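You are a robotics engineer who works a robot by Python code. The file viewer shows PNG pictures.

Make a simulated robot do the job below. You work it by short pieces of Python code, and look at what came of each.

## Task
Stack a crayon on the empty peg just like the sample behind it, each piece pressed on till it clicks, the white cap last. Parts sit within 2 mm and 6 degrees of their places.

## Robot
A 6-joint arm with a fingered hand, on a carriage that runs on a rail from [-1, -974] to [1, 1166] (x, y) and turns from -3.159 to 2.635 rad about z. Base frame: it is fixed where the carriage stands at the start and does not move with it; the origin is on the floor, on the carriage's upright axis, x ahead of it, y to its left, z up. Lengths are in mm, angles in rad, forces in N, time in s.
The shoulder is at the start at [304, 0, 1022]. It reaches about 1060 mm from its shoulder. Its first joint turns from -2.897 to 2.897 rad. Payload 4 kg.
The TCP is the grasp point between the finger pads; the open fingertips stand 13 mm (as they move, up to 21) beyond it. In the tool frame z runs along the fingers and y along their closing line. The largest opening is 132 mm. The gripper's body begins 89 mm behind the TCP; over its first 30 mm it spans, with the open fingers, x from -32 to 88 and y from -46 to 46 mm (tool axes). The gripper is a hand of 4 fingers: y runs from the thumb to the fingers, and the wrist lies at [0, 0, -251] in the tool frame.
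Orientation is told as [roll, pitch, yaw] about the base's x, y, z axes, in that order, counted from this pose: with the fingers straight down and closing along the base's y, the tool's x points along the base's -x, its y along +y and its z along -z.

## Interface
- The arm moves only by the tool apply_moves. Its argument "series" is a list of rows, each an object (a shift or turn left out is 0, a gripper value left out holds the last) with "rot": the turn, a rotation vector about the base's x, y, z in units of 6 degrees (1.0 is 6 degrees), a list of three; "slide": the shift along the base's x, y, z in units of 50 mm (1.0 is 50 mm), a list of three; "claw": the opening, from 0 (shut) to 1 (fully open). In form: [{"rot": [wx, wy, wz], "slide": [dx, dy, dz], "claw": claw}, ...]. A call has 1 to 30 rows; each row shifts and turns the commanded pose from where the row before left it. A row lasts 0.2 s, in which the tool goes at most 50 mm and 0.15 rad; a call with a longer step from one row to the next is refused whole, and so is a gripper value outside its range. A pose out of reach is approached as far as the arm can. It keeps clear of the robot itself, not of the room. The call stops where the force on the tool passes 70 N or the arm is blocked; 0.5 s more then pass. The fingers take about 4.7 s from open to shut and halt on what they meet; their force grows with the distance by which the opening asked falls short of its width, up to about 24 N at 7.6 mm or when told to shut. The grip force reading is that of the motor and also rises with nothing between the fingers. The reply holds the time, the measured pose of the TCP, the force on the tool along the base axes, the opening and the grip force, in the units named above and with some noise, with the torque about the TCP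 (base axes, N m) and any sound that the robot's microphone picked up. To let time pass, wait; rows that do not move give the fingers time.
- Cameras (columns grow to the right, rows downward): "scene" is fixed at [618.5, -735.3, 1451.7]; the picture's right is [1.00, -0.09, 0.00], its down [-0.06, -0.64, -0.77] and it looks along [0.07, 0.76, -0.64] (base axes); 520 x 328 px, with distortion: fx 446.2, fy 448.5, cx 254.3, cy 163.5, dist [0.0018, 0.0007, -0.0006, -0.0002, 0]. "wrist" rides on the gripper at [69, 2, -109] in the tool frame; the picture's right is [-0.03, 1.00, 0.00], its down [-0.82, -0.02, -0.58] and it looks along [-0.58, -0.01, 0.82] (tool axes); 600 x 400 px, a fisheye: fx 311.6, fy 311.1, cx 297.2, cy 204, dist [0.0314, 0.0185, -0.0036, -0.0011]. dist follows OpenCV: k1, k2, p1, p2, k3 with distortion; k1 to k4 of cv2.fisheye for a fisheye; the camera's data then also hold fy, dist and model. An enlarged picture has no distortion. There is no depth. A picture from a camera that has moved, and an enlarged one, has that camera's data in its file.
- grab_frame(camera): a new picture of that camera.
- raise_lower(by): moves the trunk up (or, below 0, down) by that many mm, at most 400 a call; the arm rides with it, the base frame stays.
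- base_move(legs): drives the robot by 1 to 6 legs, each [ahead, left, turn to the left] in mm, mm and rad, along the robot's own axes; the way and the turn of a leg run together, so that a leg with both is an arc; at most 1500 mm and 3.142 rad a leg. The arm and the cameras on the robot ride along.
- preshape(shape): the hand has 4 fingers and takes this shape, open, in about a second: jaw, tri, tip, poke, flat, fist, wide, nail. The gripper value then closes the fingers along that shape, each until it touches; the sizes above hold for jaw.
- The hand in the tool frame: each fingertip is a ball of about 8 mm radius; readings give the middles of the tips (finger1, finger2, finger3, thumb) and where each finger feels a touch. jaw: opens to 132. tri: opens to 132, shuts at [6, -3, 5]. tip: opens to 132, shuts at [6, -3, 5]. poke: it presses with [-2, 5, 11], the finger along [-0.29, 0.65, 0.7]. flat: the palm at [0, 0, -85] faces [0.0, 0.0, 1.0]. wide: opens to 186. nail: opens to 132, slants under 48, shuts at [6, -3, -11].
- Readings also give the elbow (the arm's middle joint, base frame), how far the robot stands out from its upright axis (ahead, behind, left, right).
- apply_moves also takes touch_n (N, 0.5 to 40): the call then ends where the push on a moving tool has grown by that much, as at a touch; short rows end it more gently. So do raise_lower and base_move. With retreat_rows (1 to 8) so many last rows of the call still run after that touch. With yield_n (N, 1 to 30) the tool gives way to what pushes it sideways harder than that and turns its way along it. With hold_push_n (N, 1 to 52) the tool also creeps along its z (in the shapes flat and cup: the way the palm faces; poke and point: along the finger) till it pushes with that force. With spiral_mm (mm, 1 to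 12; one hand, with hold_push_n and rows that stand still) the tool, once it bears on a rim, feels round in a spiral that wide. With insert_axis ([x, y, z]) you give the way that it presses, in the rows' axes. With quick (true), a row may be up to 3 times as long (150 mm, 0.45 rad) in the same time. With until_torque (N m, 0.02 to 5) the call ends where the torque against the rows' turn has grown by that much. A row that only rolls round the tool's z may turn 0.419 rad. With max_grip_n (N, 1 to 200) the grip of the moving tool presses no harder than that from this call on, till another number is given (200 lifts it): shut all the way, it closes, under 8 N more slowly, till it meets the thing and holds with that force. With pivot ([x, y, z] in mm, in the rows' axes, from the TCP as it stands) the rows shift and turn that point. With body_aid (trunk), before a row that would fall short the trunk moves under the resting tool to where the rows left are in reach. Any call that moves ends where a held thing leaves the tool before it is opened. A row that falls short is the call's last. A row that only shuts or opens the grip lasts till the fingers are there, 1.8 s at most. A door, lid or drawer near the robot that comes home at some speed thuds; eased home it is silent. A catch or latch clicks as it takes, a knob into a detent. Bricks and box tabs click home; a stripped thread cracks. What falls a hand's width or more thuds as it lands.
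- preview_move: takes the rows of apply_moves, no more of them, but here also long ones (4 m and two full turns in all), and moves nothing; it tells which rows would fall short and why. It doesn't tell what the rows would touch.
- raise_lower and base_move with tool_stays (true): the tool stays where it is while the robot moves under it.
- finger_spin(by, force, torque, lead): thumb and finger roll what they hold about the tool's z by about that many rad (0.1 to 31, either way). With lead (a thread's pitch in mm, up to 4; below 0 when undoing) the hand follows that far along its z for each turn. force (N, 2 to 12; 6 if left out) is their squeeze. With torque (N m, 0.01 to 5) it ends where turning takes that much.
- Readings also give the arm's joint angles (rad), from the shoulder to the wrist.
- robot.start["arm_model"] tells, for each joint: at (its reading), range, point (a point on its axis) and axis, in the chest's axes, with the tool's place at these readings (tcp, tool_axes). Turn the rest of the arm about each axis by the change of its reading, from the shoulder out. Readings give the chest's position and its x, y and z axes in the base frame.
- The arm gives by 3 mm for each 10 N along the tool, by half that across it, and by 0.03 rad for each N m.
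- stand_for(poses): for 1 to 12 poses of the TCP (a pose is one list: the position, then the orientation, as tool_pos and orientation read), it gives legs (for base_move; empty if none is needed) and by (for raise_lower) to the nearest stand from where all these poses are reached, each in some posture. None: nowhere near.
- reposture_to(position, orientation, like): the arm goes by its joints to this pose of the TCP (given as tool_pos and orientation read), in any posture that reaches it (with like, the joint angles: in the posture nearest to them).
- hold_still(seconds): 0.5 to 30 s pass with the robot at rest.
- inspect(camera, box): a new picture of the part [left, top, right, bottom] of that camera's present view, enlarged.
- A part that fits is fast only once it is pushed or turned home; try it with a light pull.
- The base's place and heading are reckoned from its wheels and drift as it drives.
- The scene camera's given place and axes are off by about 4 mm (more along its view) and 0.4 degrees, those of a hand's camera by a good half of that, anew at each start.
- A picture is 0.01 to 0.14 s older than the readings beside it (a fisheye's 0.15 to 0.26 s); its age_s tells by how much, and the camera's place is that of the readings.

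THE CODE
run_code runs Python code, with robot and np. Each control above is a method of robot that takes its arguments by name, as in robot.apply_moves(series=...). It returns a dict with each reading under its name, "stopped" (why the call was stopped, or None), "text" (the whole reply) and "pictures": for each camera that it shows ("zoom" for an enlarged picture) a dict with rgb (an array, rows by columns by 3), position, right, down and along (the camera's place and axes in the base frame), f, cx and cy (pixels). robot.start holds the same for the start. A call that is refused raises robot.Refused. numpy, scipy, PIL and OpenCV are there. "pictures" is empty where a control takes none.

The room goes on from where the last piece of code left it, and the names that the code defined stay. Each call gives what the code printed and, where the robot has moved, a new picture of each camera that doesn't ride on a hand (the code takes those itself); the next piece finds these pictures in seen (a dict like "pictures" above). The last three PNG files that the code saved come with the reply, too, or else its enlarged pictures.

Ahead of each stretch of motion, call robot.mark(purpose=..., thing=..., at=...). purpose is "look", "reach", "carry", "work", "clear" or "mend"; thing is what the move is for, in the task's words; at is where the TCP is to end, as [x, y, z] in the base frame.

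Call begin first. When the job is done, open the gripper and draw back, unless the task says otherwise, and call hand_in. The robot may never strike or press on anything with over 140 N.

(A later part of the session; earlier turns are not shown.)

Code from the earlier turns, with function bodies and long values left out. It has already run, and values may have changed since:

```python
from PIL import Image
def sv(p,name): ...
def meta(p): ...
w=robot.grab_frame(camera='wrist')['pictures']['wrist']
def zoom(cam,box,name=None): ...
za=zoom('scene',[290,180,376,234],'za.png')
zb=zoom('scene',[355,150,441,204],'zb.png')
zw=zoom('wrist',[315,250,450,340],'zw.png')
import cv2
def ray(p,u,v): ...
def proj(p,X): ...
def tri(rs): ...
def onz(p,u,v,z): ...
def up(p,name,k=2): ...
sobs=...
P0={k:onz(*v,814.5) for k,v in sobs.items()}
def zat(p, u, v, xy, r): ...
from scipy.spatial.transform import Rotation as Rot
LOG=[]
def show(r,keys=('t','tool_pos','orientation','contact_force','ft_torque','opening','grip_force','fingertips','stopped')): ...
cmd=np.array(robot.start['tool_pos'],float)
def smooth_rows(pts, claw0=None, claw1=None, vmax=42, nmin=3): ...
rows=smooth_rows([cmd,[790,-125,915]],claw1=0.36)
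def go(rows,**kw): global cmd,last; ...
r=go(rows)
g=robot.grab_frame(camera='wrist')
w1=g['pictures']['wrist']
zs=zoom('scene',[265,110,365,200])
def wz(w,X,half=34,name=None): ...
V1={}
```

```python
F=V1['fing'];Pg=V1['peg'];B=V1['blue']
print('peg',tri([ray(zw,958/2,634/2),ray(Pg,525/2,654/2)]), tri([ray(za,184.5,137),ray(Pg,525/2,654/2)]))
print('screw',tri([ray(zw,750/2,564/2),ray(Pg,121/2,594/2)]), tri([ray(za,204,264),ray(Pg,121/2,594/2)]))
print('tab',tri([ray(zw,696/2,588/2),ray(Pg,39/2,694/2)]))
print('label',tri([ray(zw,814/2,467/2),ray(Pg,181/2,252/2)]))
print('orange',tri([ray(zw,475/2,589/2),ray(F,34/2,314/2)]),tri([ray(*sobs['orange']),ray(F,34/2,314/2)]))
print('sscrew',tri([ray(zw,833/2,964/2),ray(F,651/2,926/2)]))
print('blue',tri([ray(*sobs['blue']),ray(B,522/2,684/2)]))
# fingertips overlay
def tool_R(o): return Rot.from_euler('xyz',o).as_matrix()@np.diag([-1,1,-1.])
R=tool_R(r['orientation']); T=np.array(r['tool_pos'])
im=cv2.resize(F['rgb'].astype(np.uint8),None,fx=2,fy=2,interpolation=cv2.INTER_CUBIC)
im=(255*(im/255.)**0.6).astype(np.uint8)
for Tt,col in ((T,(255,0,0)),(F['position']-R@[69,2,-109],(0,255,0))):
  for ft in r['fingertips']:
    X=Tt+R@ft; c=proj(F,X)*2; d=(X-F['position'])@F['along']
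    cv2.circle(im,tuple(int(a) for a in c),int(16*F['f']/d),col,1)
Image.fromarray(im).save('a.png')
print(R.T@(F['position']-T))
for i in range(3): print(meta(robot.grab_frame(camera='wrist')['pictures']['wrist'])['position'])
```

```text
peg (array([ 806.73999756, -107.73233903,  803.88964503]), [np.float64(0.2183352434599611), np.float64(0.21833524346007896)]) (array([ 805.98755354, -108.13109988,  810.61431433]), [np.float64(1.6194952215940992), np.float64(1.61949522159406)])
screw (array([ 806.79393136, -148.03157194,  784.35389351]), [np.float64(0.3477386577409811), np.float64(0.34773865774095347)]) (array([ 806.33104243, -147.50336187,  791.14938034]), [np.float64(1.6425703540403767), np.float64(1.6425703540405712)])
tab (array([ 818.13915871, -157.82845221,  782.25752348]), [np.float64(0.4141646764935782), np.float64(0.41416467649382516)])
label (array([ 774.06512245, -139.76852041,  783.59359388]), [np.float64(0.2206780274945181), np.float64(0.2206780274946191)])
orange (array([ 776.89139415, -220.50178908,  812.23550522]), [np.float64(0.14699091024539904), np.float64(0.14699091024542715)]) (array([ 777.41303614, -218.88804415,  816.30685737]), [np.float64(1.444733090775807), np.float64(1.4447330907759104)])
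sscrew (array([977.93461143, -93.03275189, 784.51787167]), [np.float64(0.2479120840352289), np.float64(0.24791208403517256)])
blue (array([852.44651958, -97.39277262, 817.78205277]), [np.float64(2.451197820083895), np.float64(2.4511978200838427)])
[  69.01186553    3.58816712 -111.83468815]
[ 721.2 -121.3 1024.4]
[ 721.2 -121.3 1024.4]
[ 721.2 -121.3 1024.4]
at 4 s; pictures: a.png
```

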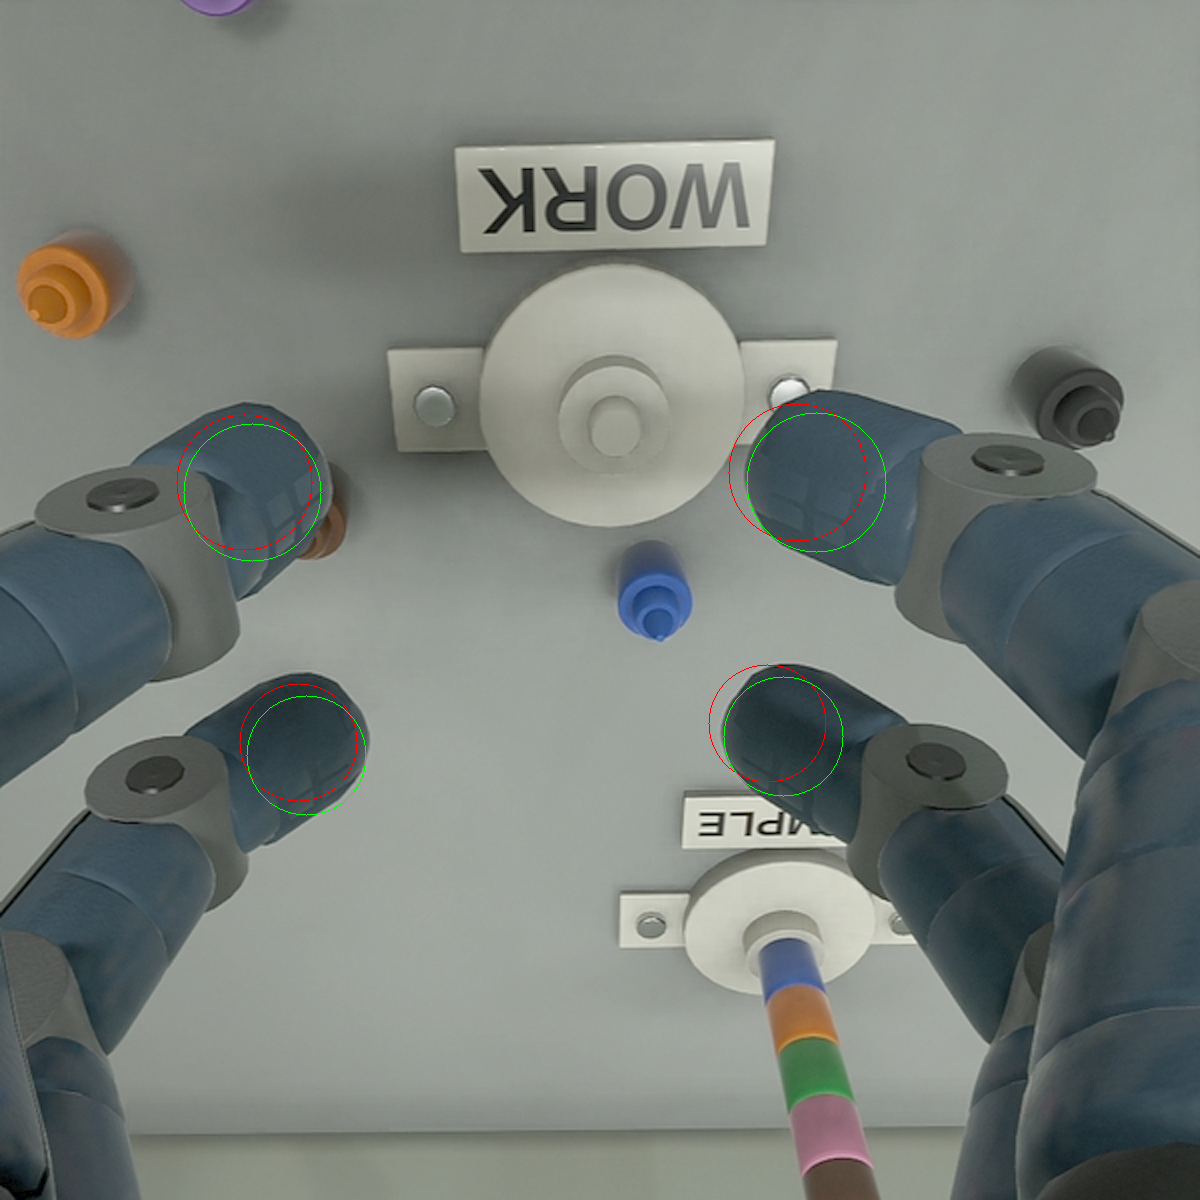

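```python
from scipy.optimize import least_squares
from scipy.ndimage import map_coordinates, gaussian_filter
TZ=780.0
Xb=onz(B,522/2,684/2,812.2); print(Xb)
def circ_fit(p,pts,xy):
    def res(q):
        return [np.linalg.norm(onz(p,u/2,v/2,q[0])[:2]-xy)-q[1] for u,v in pts]
    s=least_squares(res,[795,6]); return s.x.round(2),np.round(s.fun,2)
print('bottom',circ_fit(B,[(352,420),(380,362),(430,326),(487,315),(545,326),(590,362),(612,400)],Xb[:2]))
print('shoulder',circ_fit(B,[(364,575),(380,630),(420,668),(641,550),(630,600),(600,645)],Xb[:2]))
print('neckbase',circ_fit(B,[(415,555),(440,512),(500,486),(560,503),(590,540)],Xb[:2]))
print('conebase',circ_fit(B,[(456,625),(470,590),(510,572),(552,587),(569,622)],Xb[:2]))
PEG=onz(Pg,525/2,654/2,803.9);print(PEG)
print('disc',circ_fit(Pg,[(221,590),(300,775),(510,861),(720,770),(812,560),(740,372),(520,277),(310,362)],PEG[:2]))
print('boss',circ_fit(Pg,[(398,625),(430,545),(520,504),(610,540),(645,620),(435,712)],PEG[:2]))
print('pegbase',circ_fit(Pg,[(464,622),(480,585),(522,568),(562,585),(580,620)],PEG[:2]))
print('pegtop',circ_fit(Pg,[(472,654),(524,603),(577,654),(524,705)],PEG[:2]))
m=np.vstack([np.hstack([cv2.resize(V1[k]['rgb'].astype(np.uint8),(600,600)) for k in ks]) for ks in (['orange','purple'],['teal','yellow'])]); Image.fromarray(m).save('a.png')
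print([V1[k]['rgb'].shape for k in V1])
```

```text
[853.10565006 -97.46667874 812.2       ]
bottom (array([779.74,   9.1 ]), array([-0.17, -0.05,  0.04,  0.01,  0.06, -0.04,  0.15]))
shoulder (array([797.87,   8.99]), array([ 0.01,  0.09,  0.12,  0.  , -0.18, -0.04]))
neckbase (array([797.55,   5.82]), array([-0.06, -0.02,  0.06, -0.05,  0.07]))
conebase (array([786.22,   9.91]), array([ 1.49, -1.38, -2.57, -0.32,  2.78]))
[ 806.86645591 -107.91190568  803.9       ]
disc (array([786.03,  30.14]), array([-0.15, -0.  ,  0.28, -0.15, -0.12, -0.2 ,  0.03,  0.31]))
boss (array([796.78,  12.09]), array([-0.01,  0.11,  0.03, -0.17,  0.05, -0.  ]))
pegbase (array([796.35,   5.71]), array([-0.11,  0.08,  0.04, -0.11,  0.11]))
pegtop (array([804.03,   5.05]), array([ 0.03,  0.02, -0.09,  0.04]))
[(600, 600, 3), (600, 600, 3), (600, 600, 3), (600, 600, 3), (600, 600, 3), (600, 600, 3), (600, 600, 3), (600, 600, 3), (600, 600, 3)]
at 4 s; pictures: a.png
```

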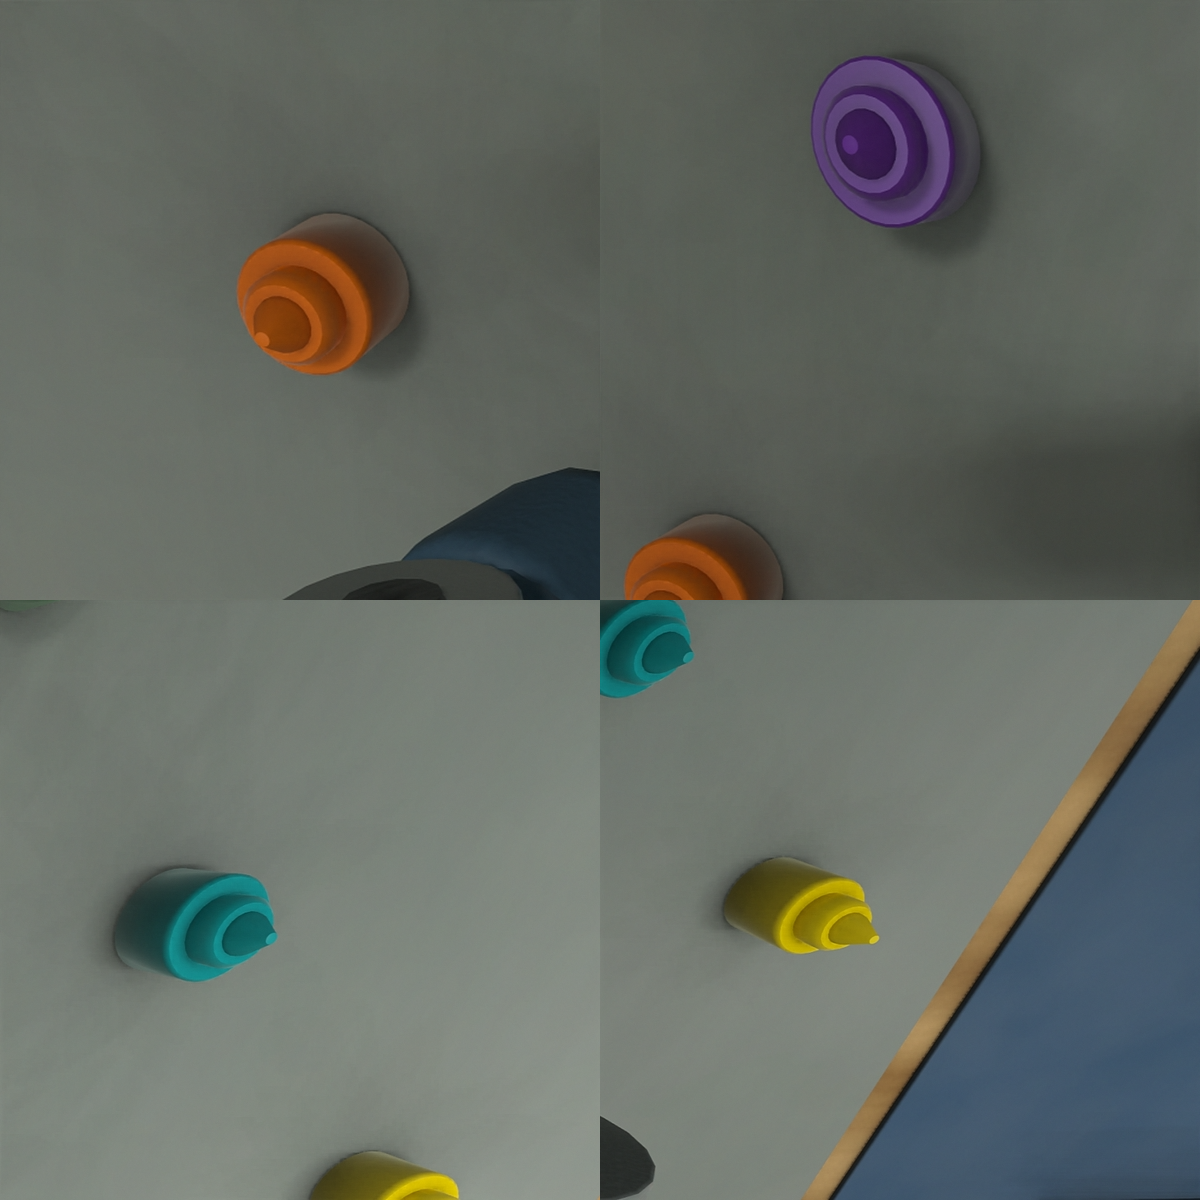

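```python
CAMOFF=np.array([69,2,-109.])
Rc0=np.stack([w['right'],w['down'],w['along']],1); Rc1=np.stack([w1['right'],w1['down'],w1['along']],1)
RTC=Rot.from_matrix([tool_R([0,-0.001,0]).T@Rc0, tool_R([-0.001,0.001,0]).T@Rc1]).mean().as_matrix()
def hand(p):
    Rc=Rot.from_matrix(np.stack([p['right'],p['down'],p['along']],1)).as_matrix(); R=Rc@RTC.T
    return p['position']-R@CAMOFF,R
Th,Rh=hand(F)
for pts in ([(920,462),(895,597),(863,757),(847,860)],[(209,492),(240,625),(222,768),(248,872)]):
    ds=[Rh.T@ray(F,u/2,v/2)[1] for u,v in pts]; ds=[d/d[2] for d in ds]
    s=36.3/np.mean([ds[0][0]-ds[2][0],ds[1][0]-ds[3][0]])
    print(np.round([CAMOFF+d*s for d in ds],1))
# model edge fit
PIECE=dict(circ=[(0.2,9.0,'near'),(17.6,9.0,'far'),(18,5.8,'near'),(25,3.5,'near'),(32.2,0.9,'all')],side=[(1,17,9.0)],solid=[(0,18,9,9),(18,24,5.8,5.8),(24,25,5.8,5),(25,32.2,3.5,0.9)])
def axes_of(q):
    return Rot.from_rotvec([q[3],q[4],0]).as_matrix()
def model_pts(p,q,M):
    A=axes_of(q); c=A.T@(p['position']-q[:3]); a0=np.arctan2(c[1],c[0]); L=[];Tn=[]
    for z,rad,kind in M['circ']:
        n=max(8,int(rad*4))
        an={'near':np.linspace(-1.35,1.35,n),'far':np.pi+np.linspace(-1.6,1.6,n),'all':np.linspace(0,2*np.pi,2*n,endpoint=False)}[kind]+a0
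        L+=[[rad*np.cos(a),rad*np.sin(a),z] for a in an]; Tn+=[[-np.sin(a),np.cos(a),0] for a in an]
    for z0,z1,rad in M['side']:
        b=np.arccos(min(1,rad/np.hypot(*c[:2])))
        for a in (a0+b,a0-b):
            for z in np.linspace(z0,z1,8): L.append([rad*np.cos(a),rad*np.sin(a),z]);Tn.append([0,0,1])
    L=np.array(L);Tn=np.array(Tn,float); vis=np.ones(len(L),bool)
    for z0,z1,r0,r1 in M['solid']:
        for t in np.linspace(0,1,6):
            z=z0+(z1-z0)*t; rad=r0+(r1-r0)*t
            k=(z-L[:,2])/(c[2]-L[:,2]); Q=L+(c-L)*k[:,None]
            vis&=~((z>L[:,2]+0.8)&(np.hypot(Q[:,0],Q[:,1])<rad-0.05))
    return L[vis],Tn[vis]
def fit(p,q0,M=None,free=(0,1),wins=(25,12,6,4),name=None,mask=None,prior=None,verbose=True):
    M=M or PIECE; q=np.array(list(q0)+[0,0][:5-len(q0)],float); free=list(free); qi=q.copy()
    im=gaussian_filter(np.sqrt(p['rgb'].astype(float)/255)*255,(1.2,1.2,0)); H,Wd=im.shape[:2]
    for win in wins:
        L,Tn=model_pts(p,q,M); A=axes_of(q)
        U=proj(p,L@A.T+q[:3]); t=proj(p,(L+0.05*Tn)@A.T+q[:3])-U; t/=np.linalg.norm(t,axis=1)[:,None]; n=np.stack([-t[:,1],t[:,0]],1)
        s=np.arange(-win-1,win+1.01,0.5); prof=0
        for o in (-2,0,2):
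            S=U[:,None]+n[:,None]*s[None,:,None]+o*t[:,None]
            prof=prof+np.stack([map_coordinates(im[...,c],[S[...,1],S[...,0]],order=1,mode='nearest') for c in range(3)],-1)/3
        g=np.linalg.norm(prof[:,4:]-prof[:,:-4],axis=-1); s2=s[2:-2]
        j=np.argmax(g*np.exp(-0.5*(s2/(0.9*win))**2),1); gm=g[np.arange(len(j)),j]; E=U+n*s2[j][:,None]
        ok=(gm>3)&(E[:,0]>2)&(E[:,0]<Wd-3)&(E[:,1]>2)&(E[:,1]<H-3)
        if mask is not None: ok&=mask(L@A.T+q[:3],U)
        def res(x):
            qq=q.copy();qq[free]=x
            rr=(((proj(p,L@axes_of(qq).T+qq[:3])-E)*n).sum(1))[ok]
            return rr
        sol=least_squares(res,q[free],loss='cauchy',f_scale=max(1,win/5),x_scale=[1 if i<3 else 0.03 for i in free]); q[free]=sol.x
    med=np.median(np.abs(sol.fun)); inl=np.mean(np.abs(sol.fun)<1.5)*ok.mean()
    if verbose: print('fit',q[:3].round(2),np.degrees(q[3:]).round(1),'med',round(med,2),'inl',round(inl,2))
    if name: overlay(p,[(q,M)],name)
    fit.q=(med,inl)
    return q
def overlay(p,items,name=None,k=1.5):
    im=cv2.resize(p['rgb'].astype(np.uint8),None,fx=k,fy=k,interpolation=cv2.INTER_CUBIC); im=(255*(im/255.)**0.7).astype(np.uint8)
    for (q,M),col in zip(items,[(255,255,255),(255,0,255),(0,255,0)]):
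        q=np.array(list(q)+[0,0][:5-len(q)],float)
        L,_=model_pts(p,q,M)
        for u,v in (proj(p,L@axes_of(q).T+q[:3])+0.5)*k-0.5: cv2.circle(im,(int(round(u)),int(round(v))),1,col,-1)
    if name: Image.fromarray(im).save(name)
    return im
tips={'blue':(261,342),'orange':(262,340),'purple':(250,144),'teal':(271,338),'yellow':(274,339)}
POS={}
for k,uv in tips.items():
    X=onz(V1[k],*uv,812.2); print(k,X.round(2))
    POS[k]=fit(V1[k],[X[0],X[1],TZ],wins=(8,4),name='a.png' if k=='blue' else None)[:3]
    fit(V1[k],POS[k],free=(0,1,2,3,4),wins=(6,4,3))
```

```text
[[ 27.8  37.1 -11.9]
 [ 13.1  37.2 -11.9]
 [ -7.8  36.9 -11.9]
 [-23.9  37.3 -11.9]]
[[ 24.6 -32.7  -7.6]
 [  8.9 -32.4  -7.6]
 [-11.  -38.3  -7.6]
 [-28.2 -38.3  -7.6]]
blue [853.11 -97.47 812.2 ]
fit [852.72 -97.54 780.  ] [0. 0.] med 0.49 inl 0.82
fit [851.99 -97.6  780.84] [0.1 0.7] med 0.35 inl 0.95
orange [ 777.09 -220.69  812.2 ]
fit [ 776.89 -220.41  780.  ] [0. 0.] med 0.45 inl 0.86
fit [ 777.1  -220.72  779.42] [-0.2 -0.3] med 0.29 inl 0.89
purple [ 721.22 -179.49  812.2 ]
fit [ 721.3  -179.41  780.  ] [0. 0.] med 0.45 inl 0.95
fit [ 721.34 -179.38  780.3 ] [-0.2 -0.2] med 0.05 inl 0.99
teal [747.81  36.56 812.2 ]
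fit [747.79  36.09 780.  ] [0. 0.] med 0.5 inl 0.83
fit [747.58  35.5  780.13] [-1.5  0.5] med 0.32 inl 0.94
yellow [805.21 104.2  812.2 ]
fit [805.14 103.51 780.  ] [0. 0.] med 0.69 inl 0.84
fit [805.35 104.06 778.66] [-2.2  0.7] med 0.47 inl 0.98
at 4 s; pictures: a.png
```

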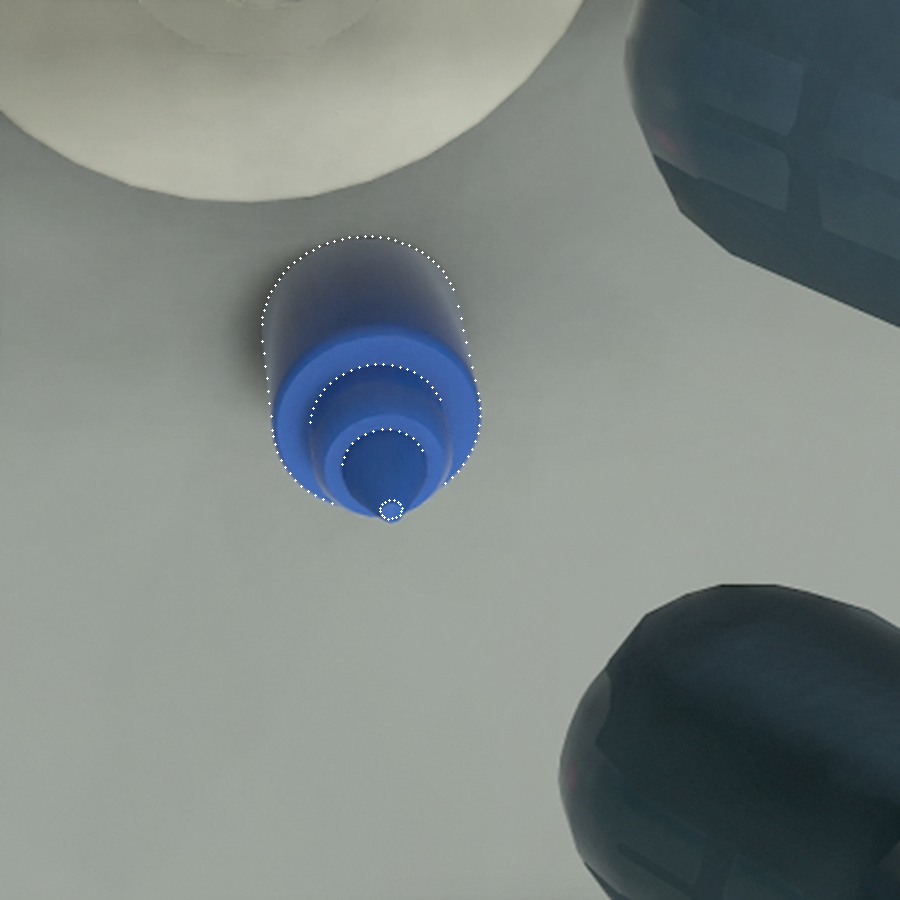

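```python
PIECE=dict(circ=[(0.2,9.0,'near'),(17.6,9.0,'far'),(18,5.8,'near'),(25,3.5,'near'),(33,0.9,'all')],side=[(1,17,9.0)],solid=[(0,18,9,9),(18,24,5.8,5.8),(24,25,5.8,5),(25,33,3.5,0.9)])
for k in tips: POS[k]=fit(V1[k],POS[k],wins=(6,4,3))[:3]
corr=[(sobs[k],POS[k]+[0,0,33]) for k in tips]+[((za,184.5,137),PEG),((za,204,264),np.array([806.8,-148,784.4])),((zb,264,293),np.array([977.9,-93,784.5]))]
def fixs(p,x=None):
    x=SC if x is None else x; Rr=Rot.from_rotvec(x[3:]).as_matrix(); q=dict(p); q['position']=p['position']+x[:3]
    for a in ('right','down','along'): q[a]=Rr@p[a]
    return q
def res(x): return np.r_[np.concatenate([proj(fixs(o[0],x),X)-o[1:] for o,X in corr]),x[:3]/5,x[3:]/0.007]
s=least_squares(res,np.zeros(6),x_scale=[1,1,1,.001,.001,.001]); SC=s.x; print(SC,s.fun.round(1))
for k,o in sobs.items():
    X=onz(fixs(o[0]),o[1],o[2],813)-[0,0,33]; print(k,X.round(1))
    if k not in POS: POS[k]=X
PIN=np.array([19.5,0.3,5.])
def curve(a,b,lift=0,drop=0,n=60):
    a=np.array(a,float);b=np.array(b,float);t=np.linspace(0,1,n)[:,None]
    c1=a+[0,0,lift] if lift else a+(b+[0,0,drop]-a)/2; c2=b+[0,0,drop] if drop else b+(c1-b)/2
    return (1-t)**3*a+3*(1-t)**2*t*c1+3*(1-t)*t**2*c2+t**3*b
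Th,Rh=hand(w1); off=cmd-Th; print(off)
tgt=POS['blue']+[0,0,11+30]-tool_R([0,0,0])@PIN+off
robot.mark(purpose='reach',thing='blue piece',at=(tgt-[0,0,30]).tolist())
r=go(smooth_rows(curve(cmd,tgt,drop=30),claw1=34/132,vmax=35)); show(r)
def snap():
    return robot.grab_frame(camera='wrist')['pictures']['wrist']
w2=snap(); print(hand(w2)[0],cmd)
```

```text
fit [852.64 -97.56 780.  ] [0. 0.] med 0.49 inl 0.96
fit [ 776.87 -220.38  780.  ] [0. 0.] med 0.44 inl 0.92
fit [ 721.3  -179.37  780.  ] [0. 0.] med 0.49 inl 0.98
fit [747.76  36.02 780.  ] [0. 0.] med 0.49 inl 0.92
fit [805.06 103.4  780.  ] [0. 0.] med 0.5 inl 0.96
[ 2.69005589e+00  2.81039527e+00 -6.96944427e-01 -5.83801083e-03
  7.61865322e-03 -1.07665219e-03] [-1.4 -1.  -0.6 -1.4  0.4 -0.3 -0.2  0.1 -0.4 -0.7  1.4  0.5  0.9  2.
 -0.   0.7  0.5  0.6 -0.1 -0.8  1.1 -0.2]
purple [ 721.1 -179.5  780. ]
orange [ 776.9 -220.9  780. ]
brown [ 829.4 -179.3  780. ]
pink [ 891.4 -195.4  780. ]
grey [ 735.5 -274.1  780. ]
green [689.3  -8.8 780. ]
red [708.5 -66.9 780. ]
teal [747.8  36.  780. ]
black [806.7  -8.  780. ]
yellow [805.1 102.9 780. ]
blue [852.9 -98.1 780. ]
[-0.28395481 -1.40815752 -0.45893958]
{'t': 5.5, 'tool_pos': [871.9, -99.1, 826.3], 'orientation': [0.0, 0.001, 0.0], 'contact_force': [-0.3, 0.4, -0.3], 'ft_torque': [0.03, 0.03, -0.03], 'opening': 33.2, 'grip_force': 0.0, 'fingertips': [[18.2, 24.7, 5.5], [-17.8, 25.2, 5.4], [-18.0, -24.6, 4.1], [18.1, -25.5, 5.1]], 'stopped': None}
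[871.49560764 -98.23230255 827.19263669] [871.86088374 -99.26923886 825.54106042]
at 6 s; pictures: scene
```

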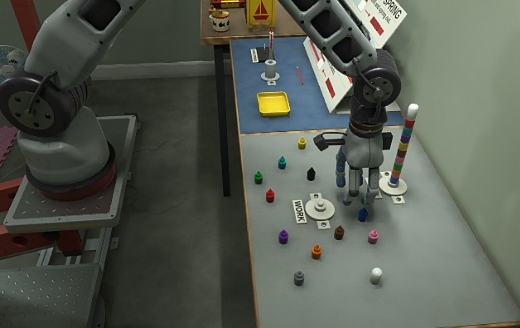

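```python
w2=snap(); Th,Rh=hand(w2); print(Th,cmd,Rot.from_matrix(Rh@np.diag([-1,1,-1.])).as_rotvec())
b2=wz(w2,POS['blue']+[0,0,16],half=50)
qb=fit(b2,POS['blue'],name='a.png'); fit(b2,qb,free=(0,1,2),wins=(6,4,3)); fit(b2,qb,free=(0,1,2,3,4),wins=(6,4,3))
print(tri([(B['position'],(POS['blue']+[0,0,16]-B['position'])/np.linalg.norm(POS['blue']+[0,0,16]-B['position'])),(b2['position'],(qb[:3]+[0,0,16]-b2['position'])/np.linalg.norm(qb[:3]+[0,0,16]-b2['position']))]))
def sz(X,hw=43,hh=27):
    u,v=proj(fixs(robot.start['pictures']['scene']),X); return fixs(zoom('scene',[u-hw,v-hh,u+hw,v+hh]))
def tipover(p,Th,Rh,fts,name,k=2,extra=()):
    im=overlay(p,list(extra),None,k)
    for ft in fts:
        X=Th+Rh@ft; c=(proj(p,X)+0.5)*k; d=(X-p['position'])@p['along']
        cv2.circle(im,tuple(int(a) for a in c),int(8*k*p['f']/d),(0,255,0),1)
    Image.fromarray(im).save(name)
s2=sz(POS['blue']+[10,0,35]); tipover(s2,Th,Rh,r['fingertips'],'b.png',extra=[(qb,PIECE)])
F2=zoom('wrist',[200,70,420,270]); tipover(F2,Th,Rh,r['fingertips'],'c.png')
```

```text
[871.49560764 -98.23230255 827.19263669] [871.86088374 -99.26923886 825.54106042] [1.95238932e-03 5.39125704e-05 7.95383714e-04]
numpy/_core/fromnumeric.py:3860: RuntimeWarning: Mean of empty slice.
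  return _methods._mean(a, axis=axis, dtype=dtype,
numpy/_core/_methods.py:144: RuntimeWarning: invalid value encountered in scalar divide
  ret = ret.dtype.type(ret / rcount)
fit [852.64 -97.56 780.  ] [0. 0.] med nan inl nan
fit [852.64 -97.56 780.  ] [0. 0.] med nan inl nan
fit [852.64 -97.56 780.  ] [0. 0.] med nan inl nan
(array([852.64483855, -97.56108134, 796.        ]), [np.float64(7.796567572509731e-13), np.float64(1.1171250819630375e-12)])
at 6 s; pictures: a.png, b.png, c.png
```

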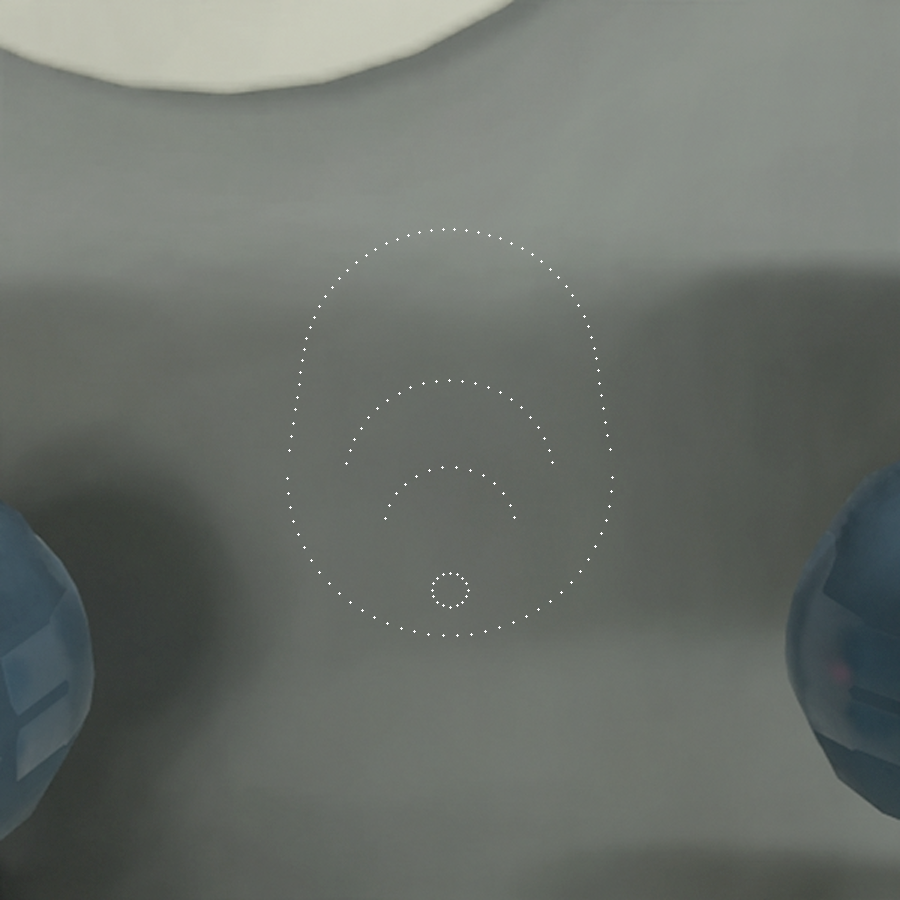

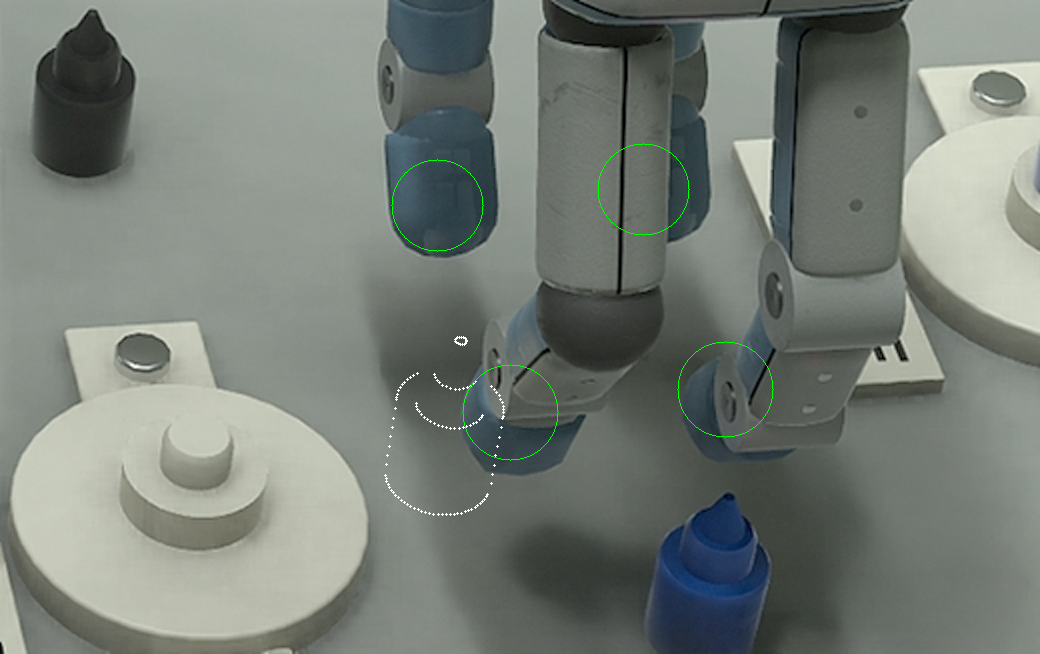

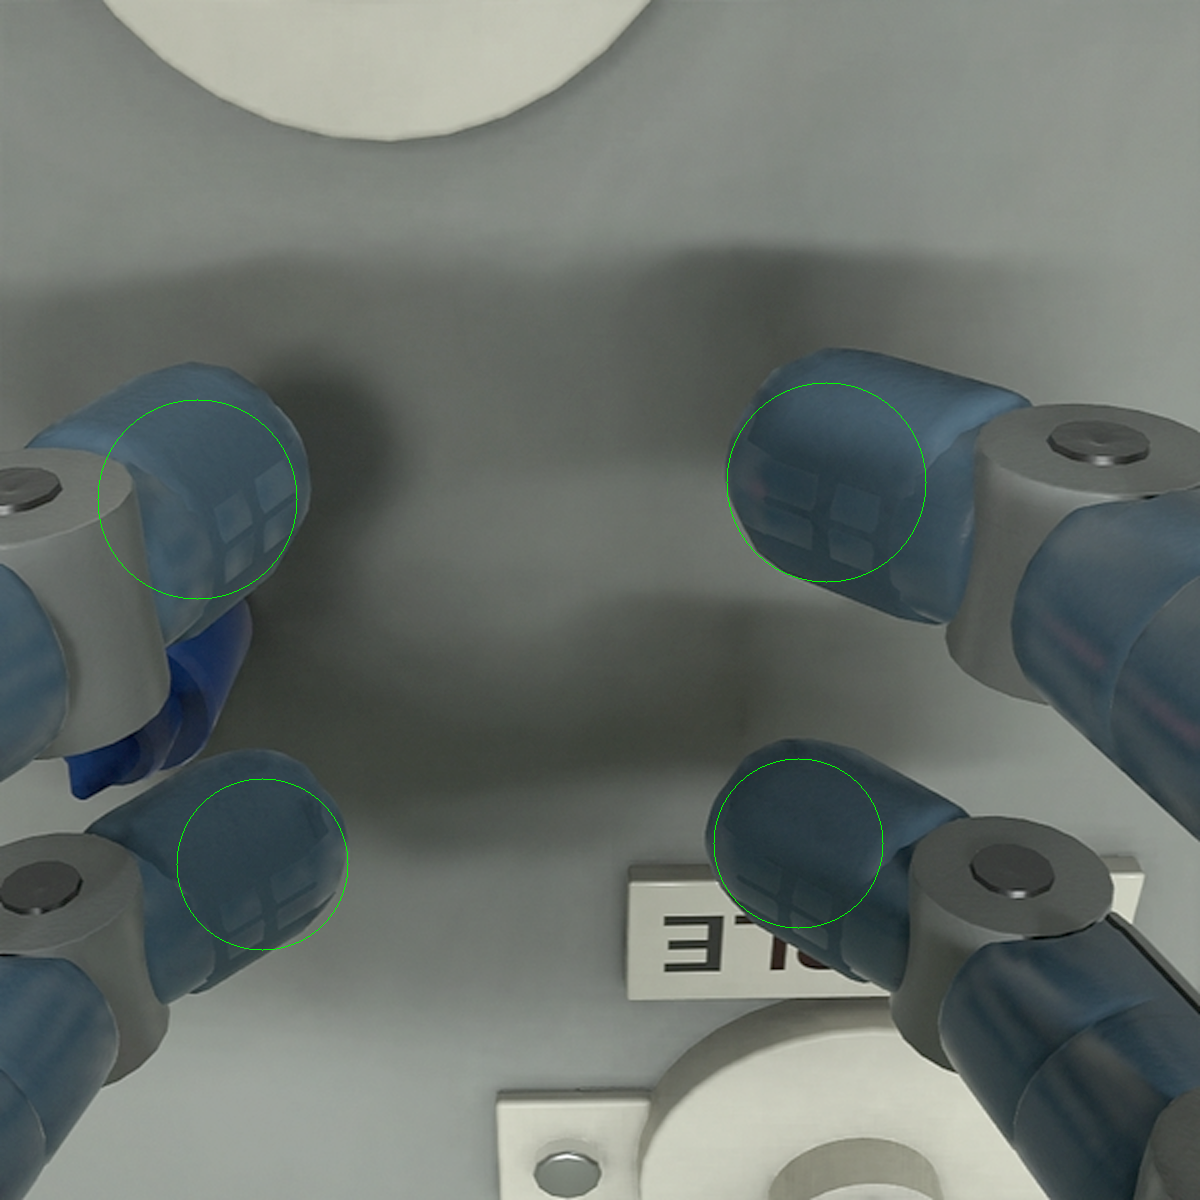

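```python
print(r['text'])
X=onz(s2,729/2,496/2,813); print(X)
s3=sz(X-[0,0,16]); qb=fit(s3,X-[0,0,33],wins=(8,4,3),name='a.png'); fit(s3,qb,free=(0,1,3,4),wins=(4,3))
zall=fixs(zoom('scene',[240,125,420,295])); im=cv2.resize(zall['rgb'].astype(np.uint8),None,fx=2,fy=2,interpolation=cv2.INTER_CUBIC)
for k,X in POS.items():
    u,v=proj(zall,X+[0,0,33])*2; cv2.circle(im,(int(u),int(v)),4,(255,255,255),1)
Image.fromarray(im).save('b.png')
print(onz(F2,80/2,793/2,813))
```

```text
t: 5.5
tool_pos: [871.9, -99.1, 826.3]
orientation: [0.0, 0.001, 0.0]
contact_force: [-0.3, 0.4, -0.3]
ft_torque: [0.03, 0.03, -0.03]
opening: 33.2
grip_force: 0.0
shape: tri
fingertips: [[18.2, 24.7, 5.5], [-17.8, 25.2, 5.4], [-18.0, -24.6, 4.1], [18.1, -25.5, 5.1]]
joint angles: [0.171, 0.67, 0.0, 1.738, 0.0, 0.735, -1.742]
elbow: [598.3, -51.7, 1331.4]
joints allow a turn about the tool's z of: [4.712, -1.222]
trunk travel left (down, up): [-337.0, 291.0]
robot x, y, heading: [1.5, -0.0, 0.003]
stands out: [928.0, 300.0, 1396.0, 1204.0]
chest position: [304.5, 0.7, 1021.9]
chest axes: [[1.0, 0.0, 0.0], [0.0, 1.0, 0.0], [0.0, 0.0, 1.0]]
[ 887.6195155  -137.55277279  813.        ]
fit [ 887.6 -137.4  780. ] [0. 0.] med 0.48 inl 0.85
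fit [ 887.86 -137.07  780.  ] [ 1.2 -1. ] med 0.47 inl 0.88
[ 888.06523693 -141.84750473  813.        ]
at 6 s; pictures: a.png, b.png
```

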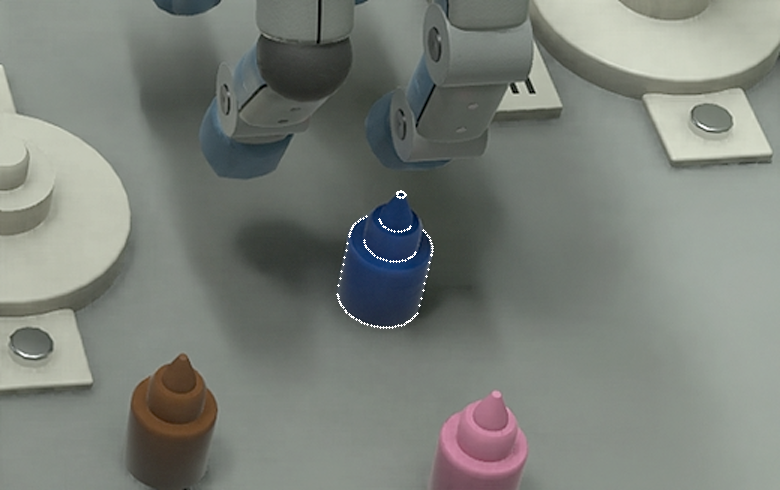

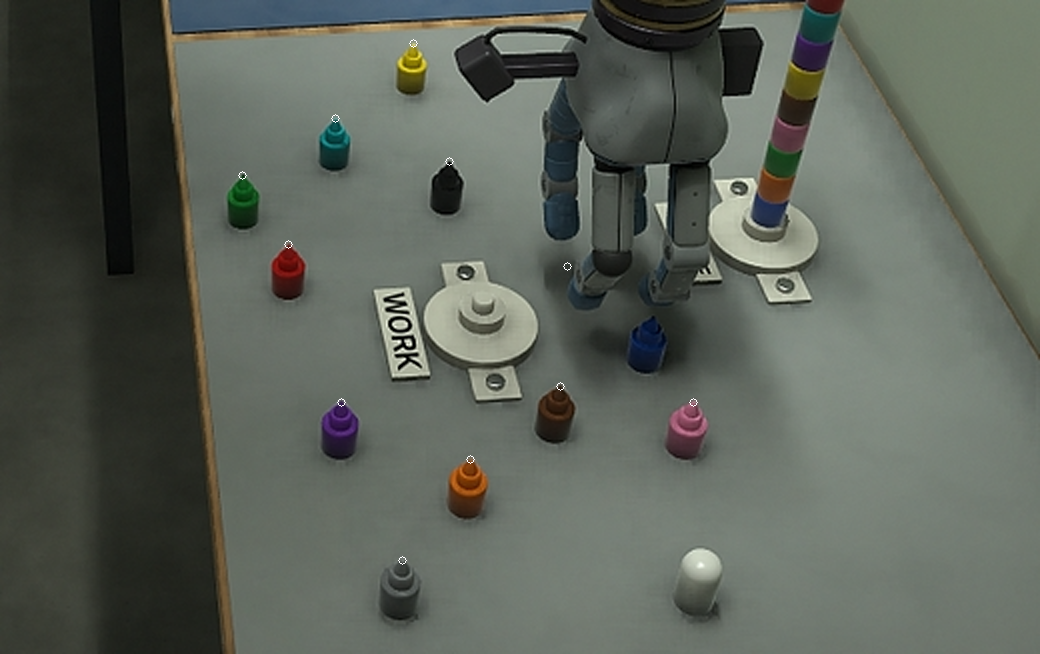

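```python
w2=snap(); b2=wz(w2,[888,-139,800],half=40); overlay(b2,[(qb,PIECE)],'a.png')
s3=sz([888,-139,800]); overlay(s3,[(qb,PIECE)],'b.png')
print(tri([ray(s2,729/2,496/2),ray(F2,80/2,793/2)]))
PEGM=dict(circ=[(6,30,'far'),(6,12,'near'),(16,12,'near'),(16,5.8,'near'),(23,5.0,'all')],side=[],solid=[(6,16,12,12),(16,22,5.8,5.8),(22,23,5.8,5)])
p2=wz(w2,PEG-[0,0,15],half=80); fit(p2,[PEG[0],PEG[1],780],PEGM,wins=(10,5,3),name='c.png'); fit(p2,[PEG[0],PEG[1],780],PEGM,wins=(10,5,3),free=(0,1,2))
fit(Pg,[PEG[0],PEG[1],780],PEGM,wins=(10,5,3));fit(Pg,[PEG[0],PEG[1],780],PEGM,wins=(10,5,3),free=(0,1,2))
```

```text
(array([ 886.074599  , -140.67033103,  816.20434   ]), [np.float64(0.1963303656549402), np.float64(0.1963303656552776)])
fit [ 805.32 -108.63  780.  ] [0. 0.] med 1.2 inl 0.38
fit [ 804.82 -108.58  782.45] [0. 0.] med 0.96 inl 0.48
fit [ 807.11 -108.03  780.  ] [0. 0.] med 0.49 inl 0.91
fit [ 806.88 -108.06  780.53] [0. 0.] med 0.46 inl 0.9
at 6 s; pictures: a.png, b.png, c.png
```

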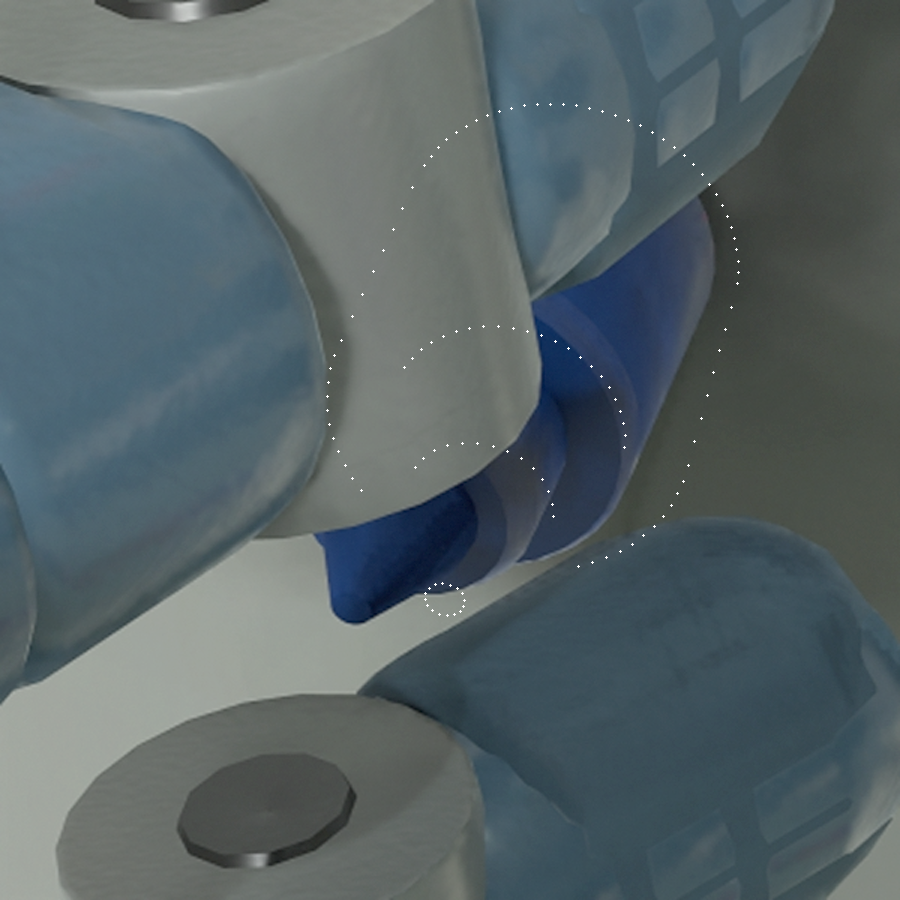

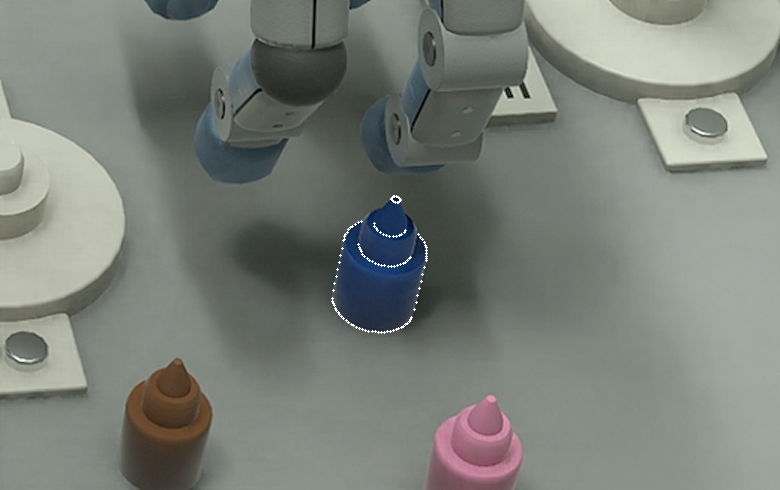

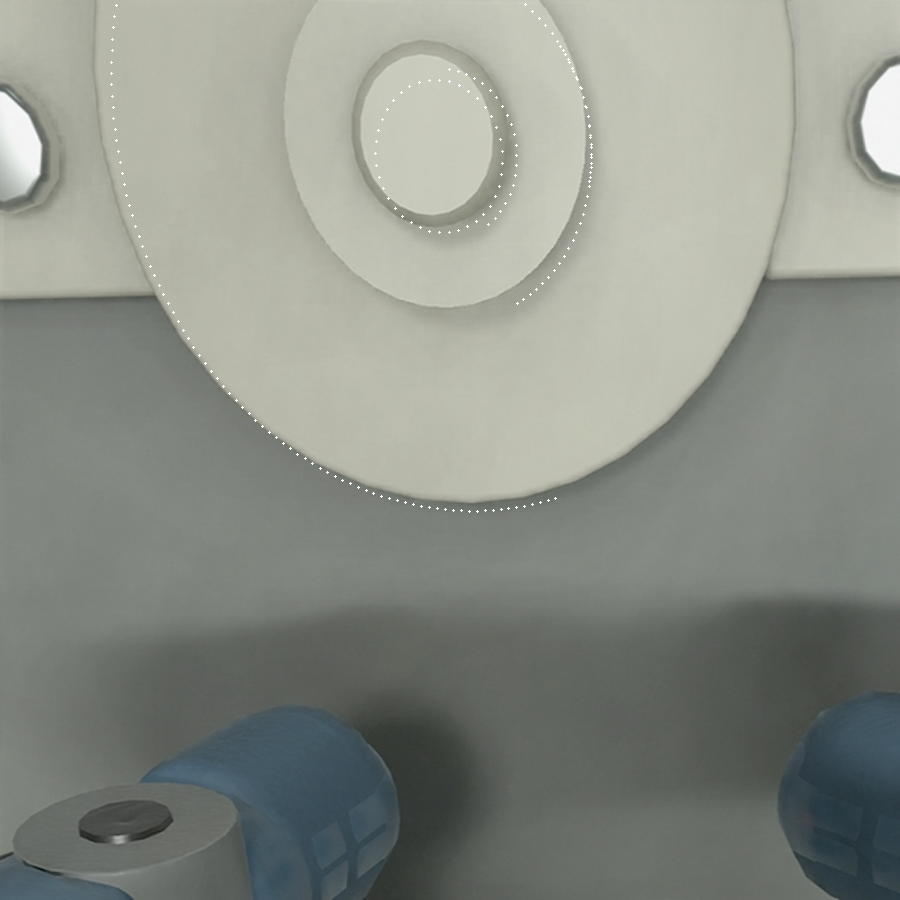

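```python
up(w2,'a.png')
PEGT=dict(circ=[(6,30,'all'),(16,12,'all'),(23,5.0,'all')],side=[],solid=[])
q=fit(p2,[804,-109.2,782],PEGT,wins=(16,10,5,3),free=(0,1,2),name='b.png')
q=fit(Pg,[807,-108,780],PEGT,wins=(10,5,3),free=(0,1,2),name='c.png')
```

```text
fit [ 803.99 -109.19  781.92] [0. 0.] med 0.51 inl 0.61
fit [ 806.51 -108.1   781.32] [0. 0.] med 0.03 inl 0.94
at 6 s; pictures: a.png, b.png, c.png
```

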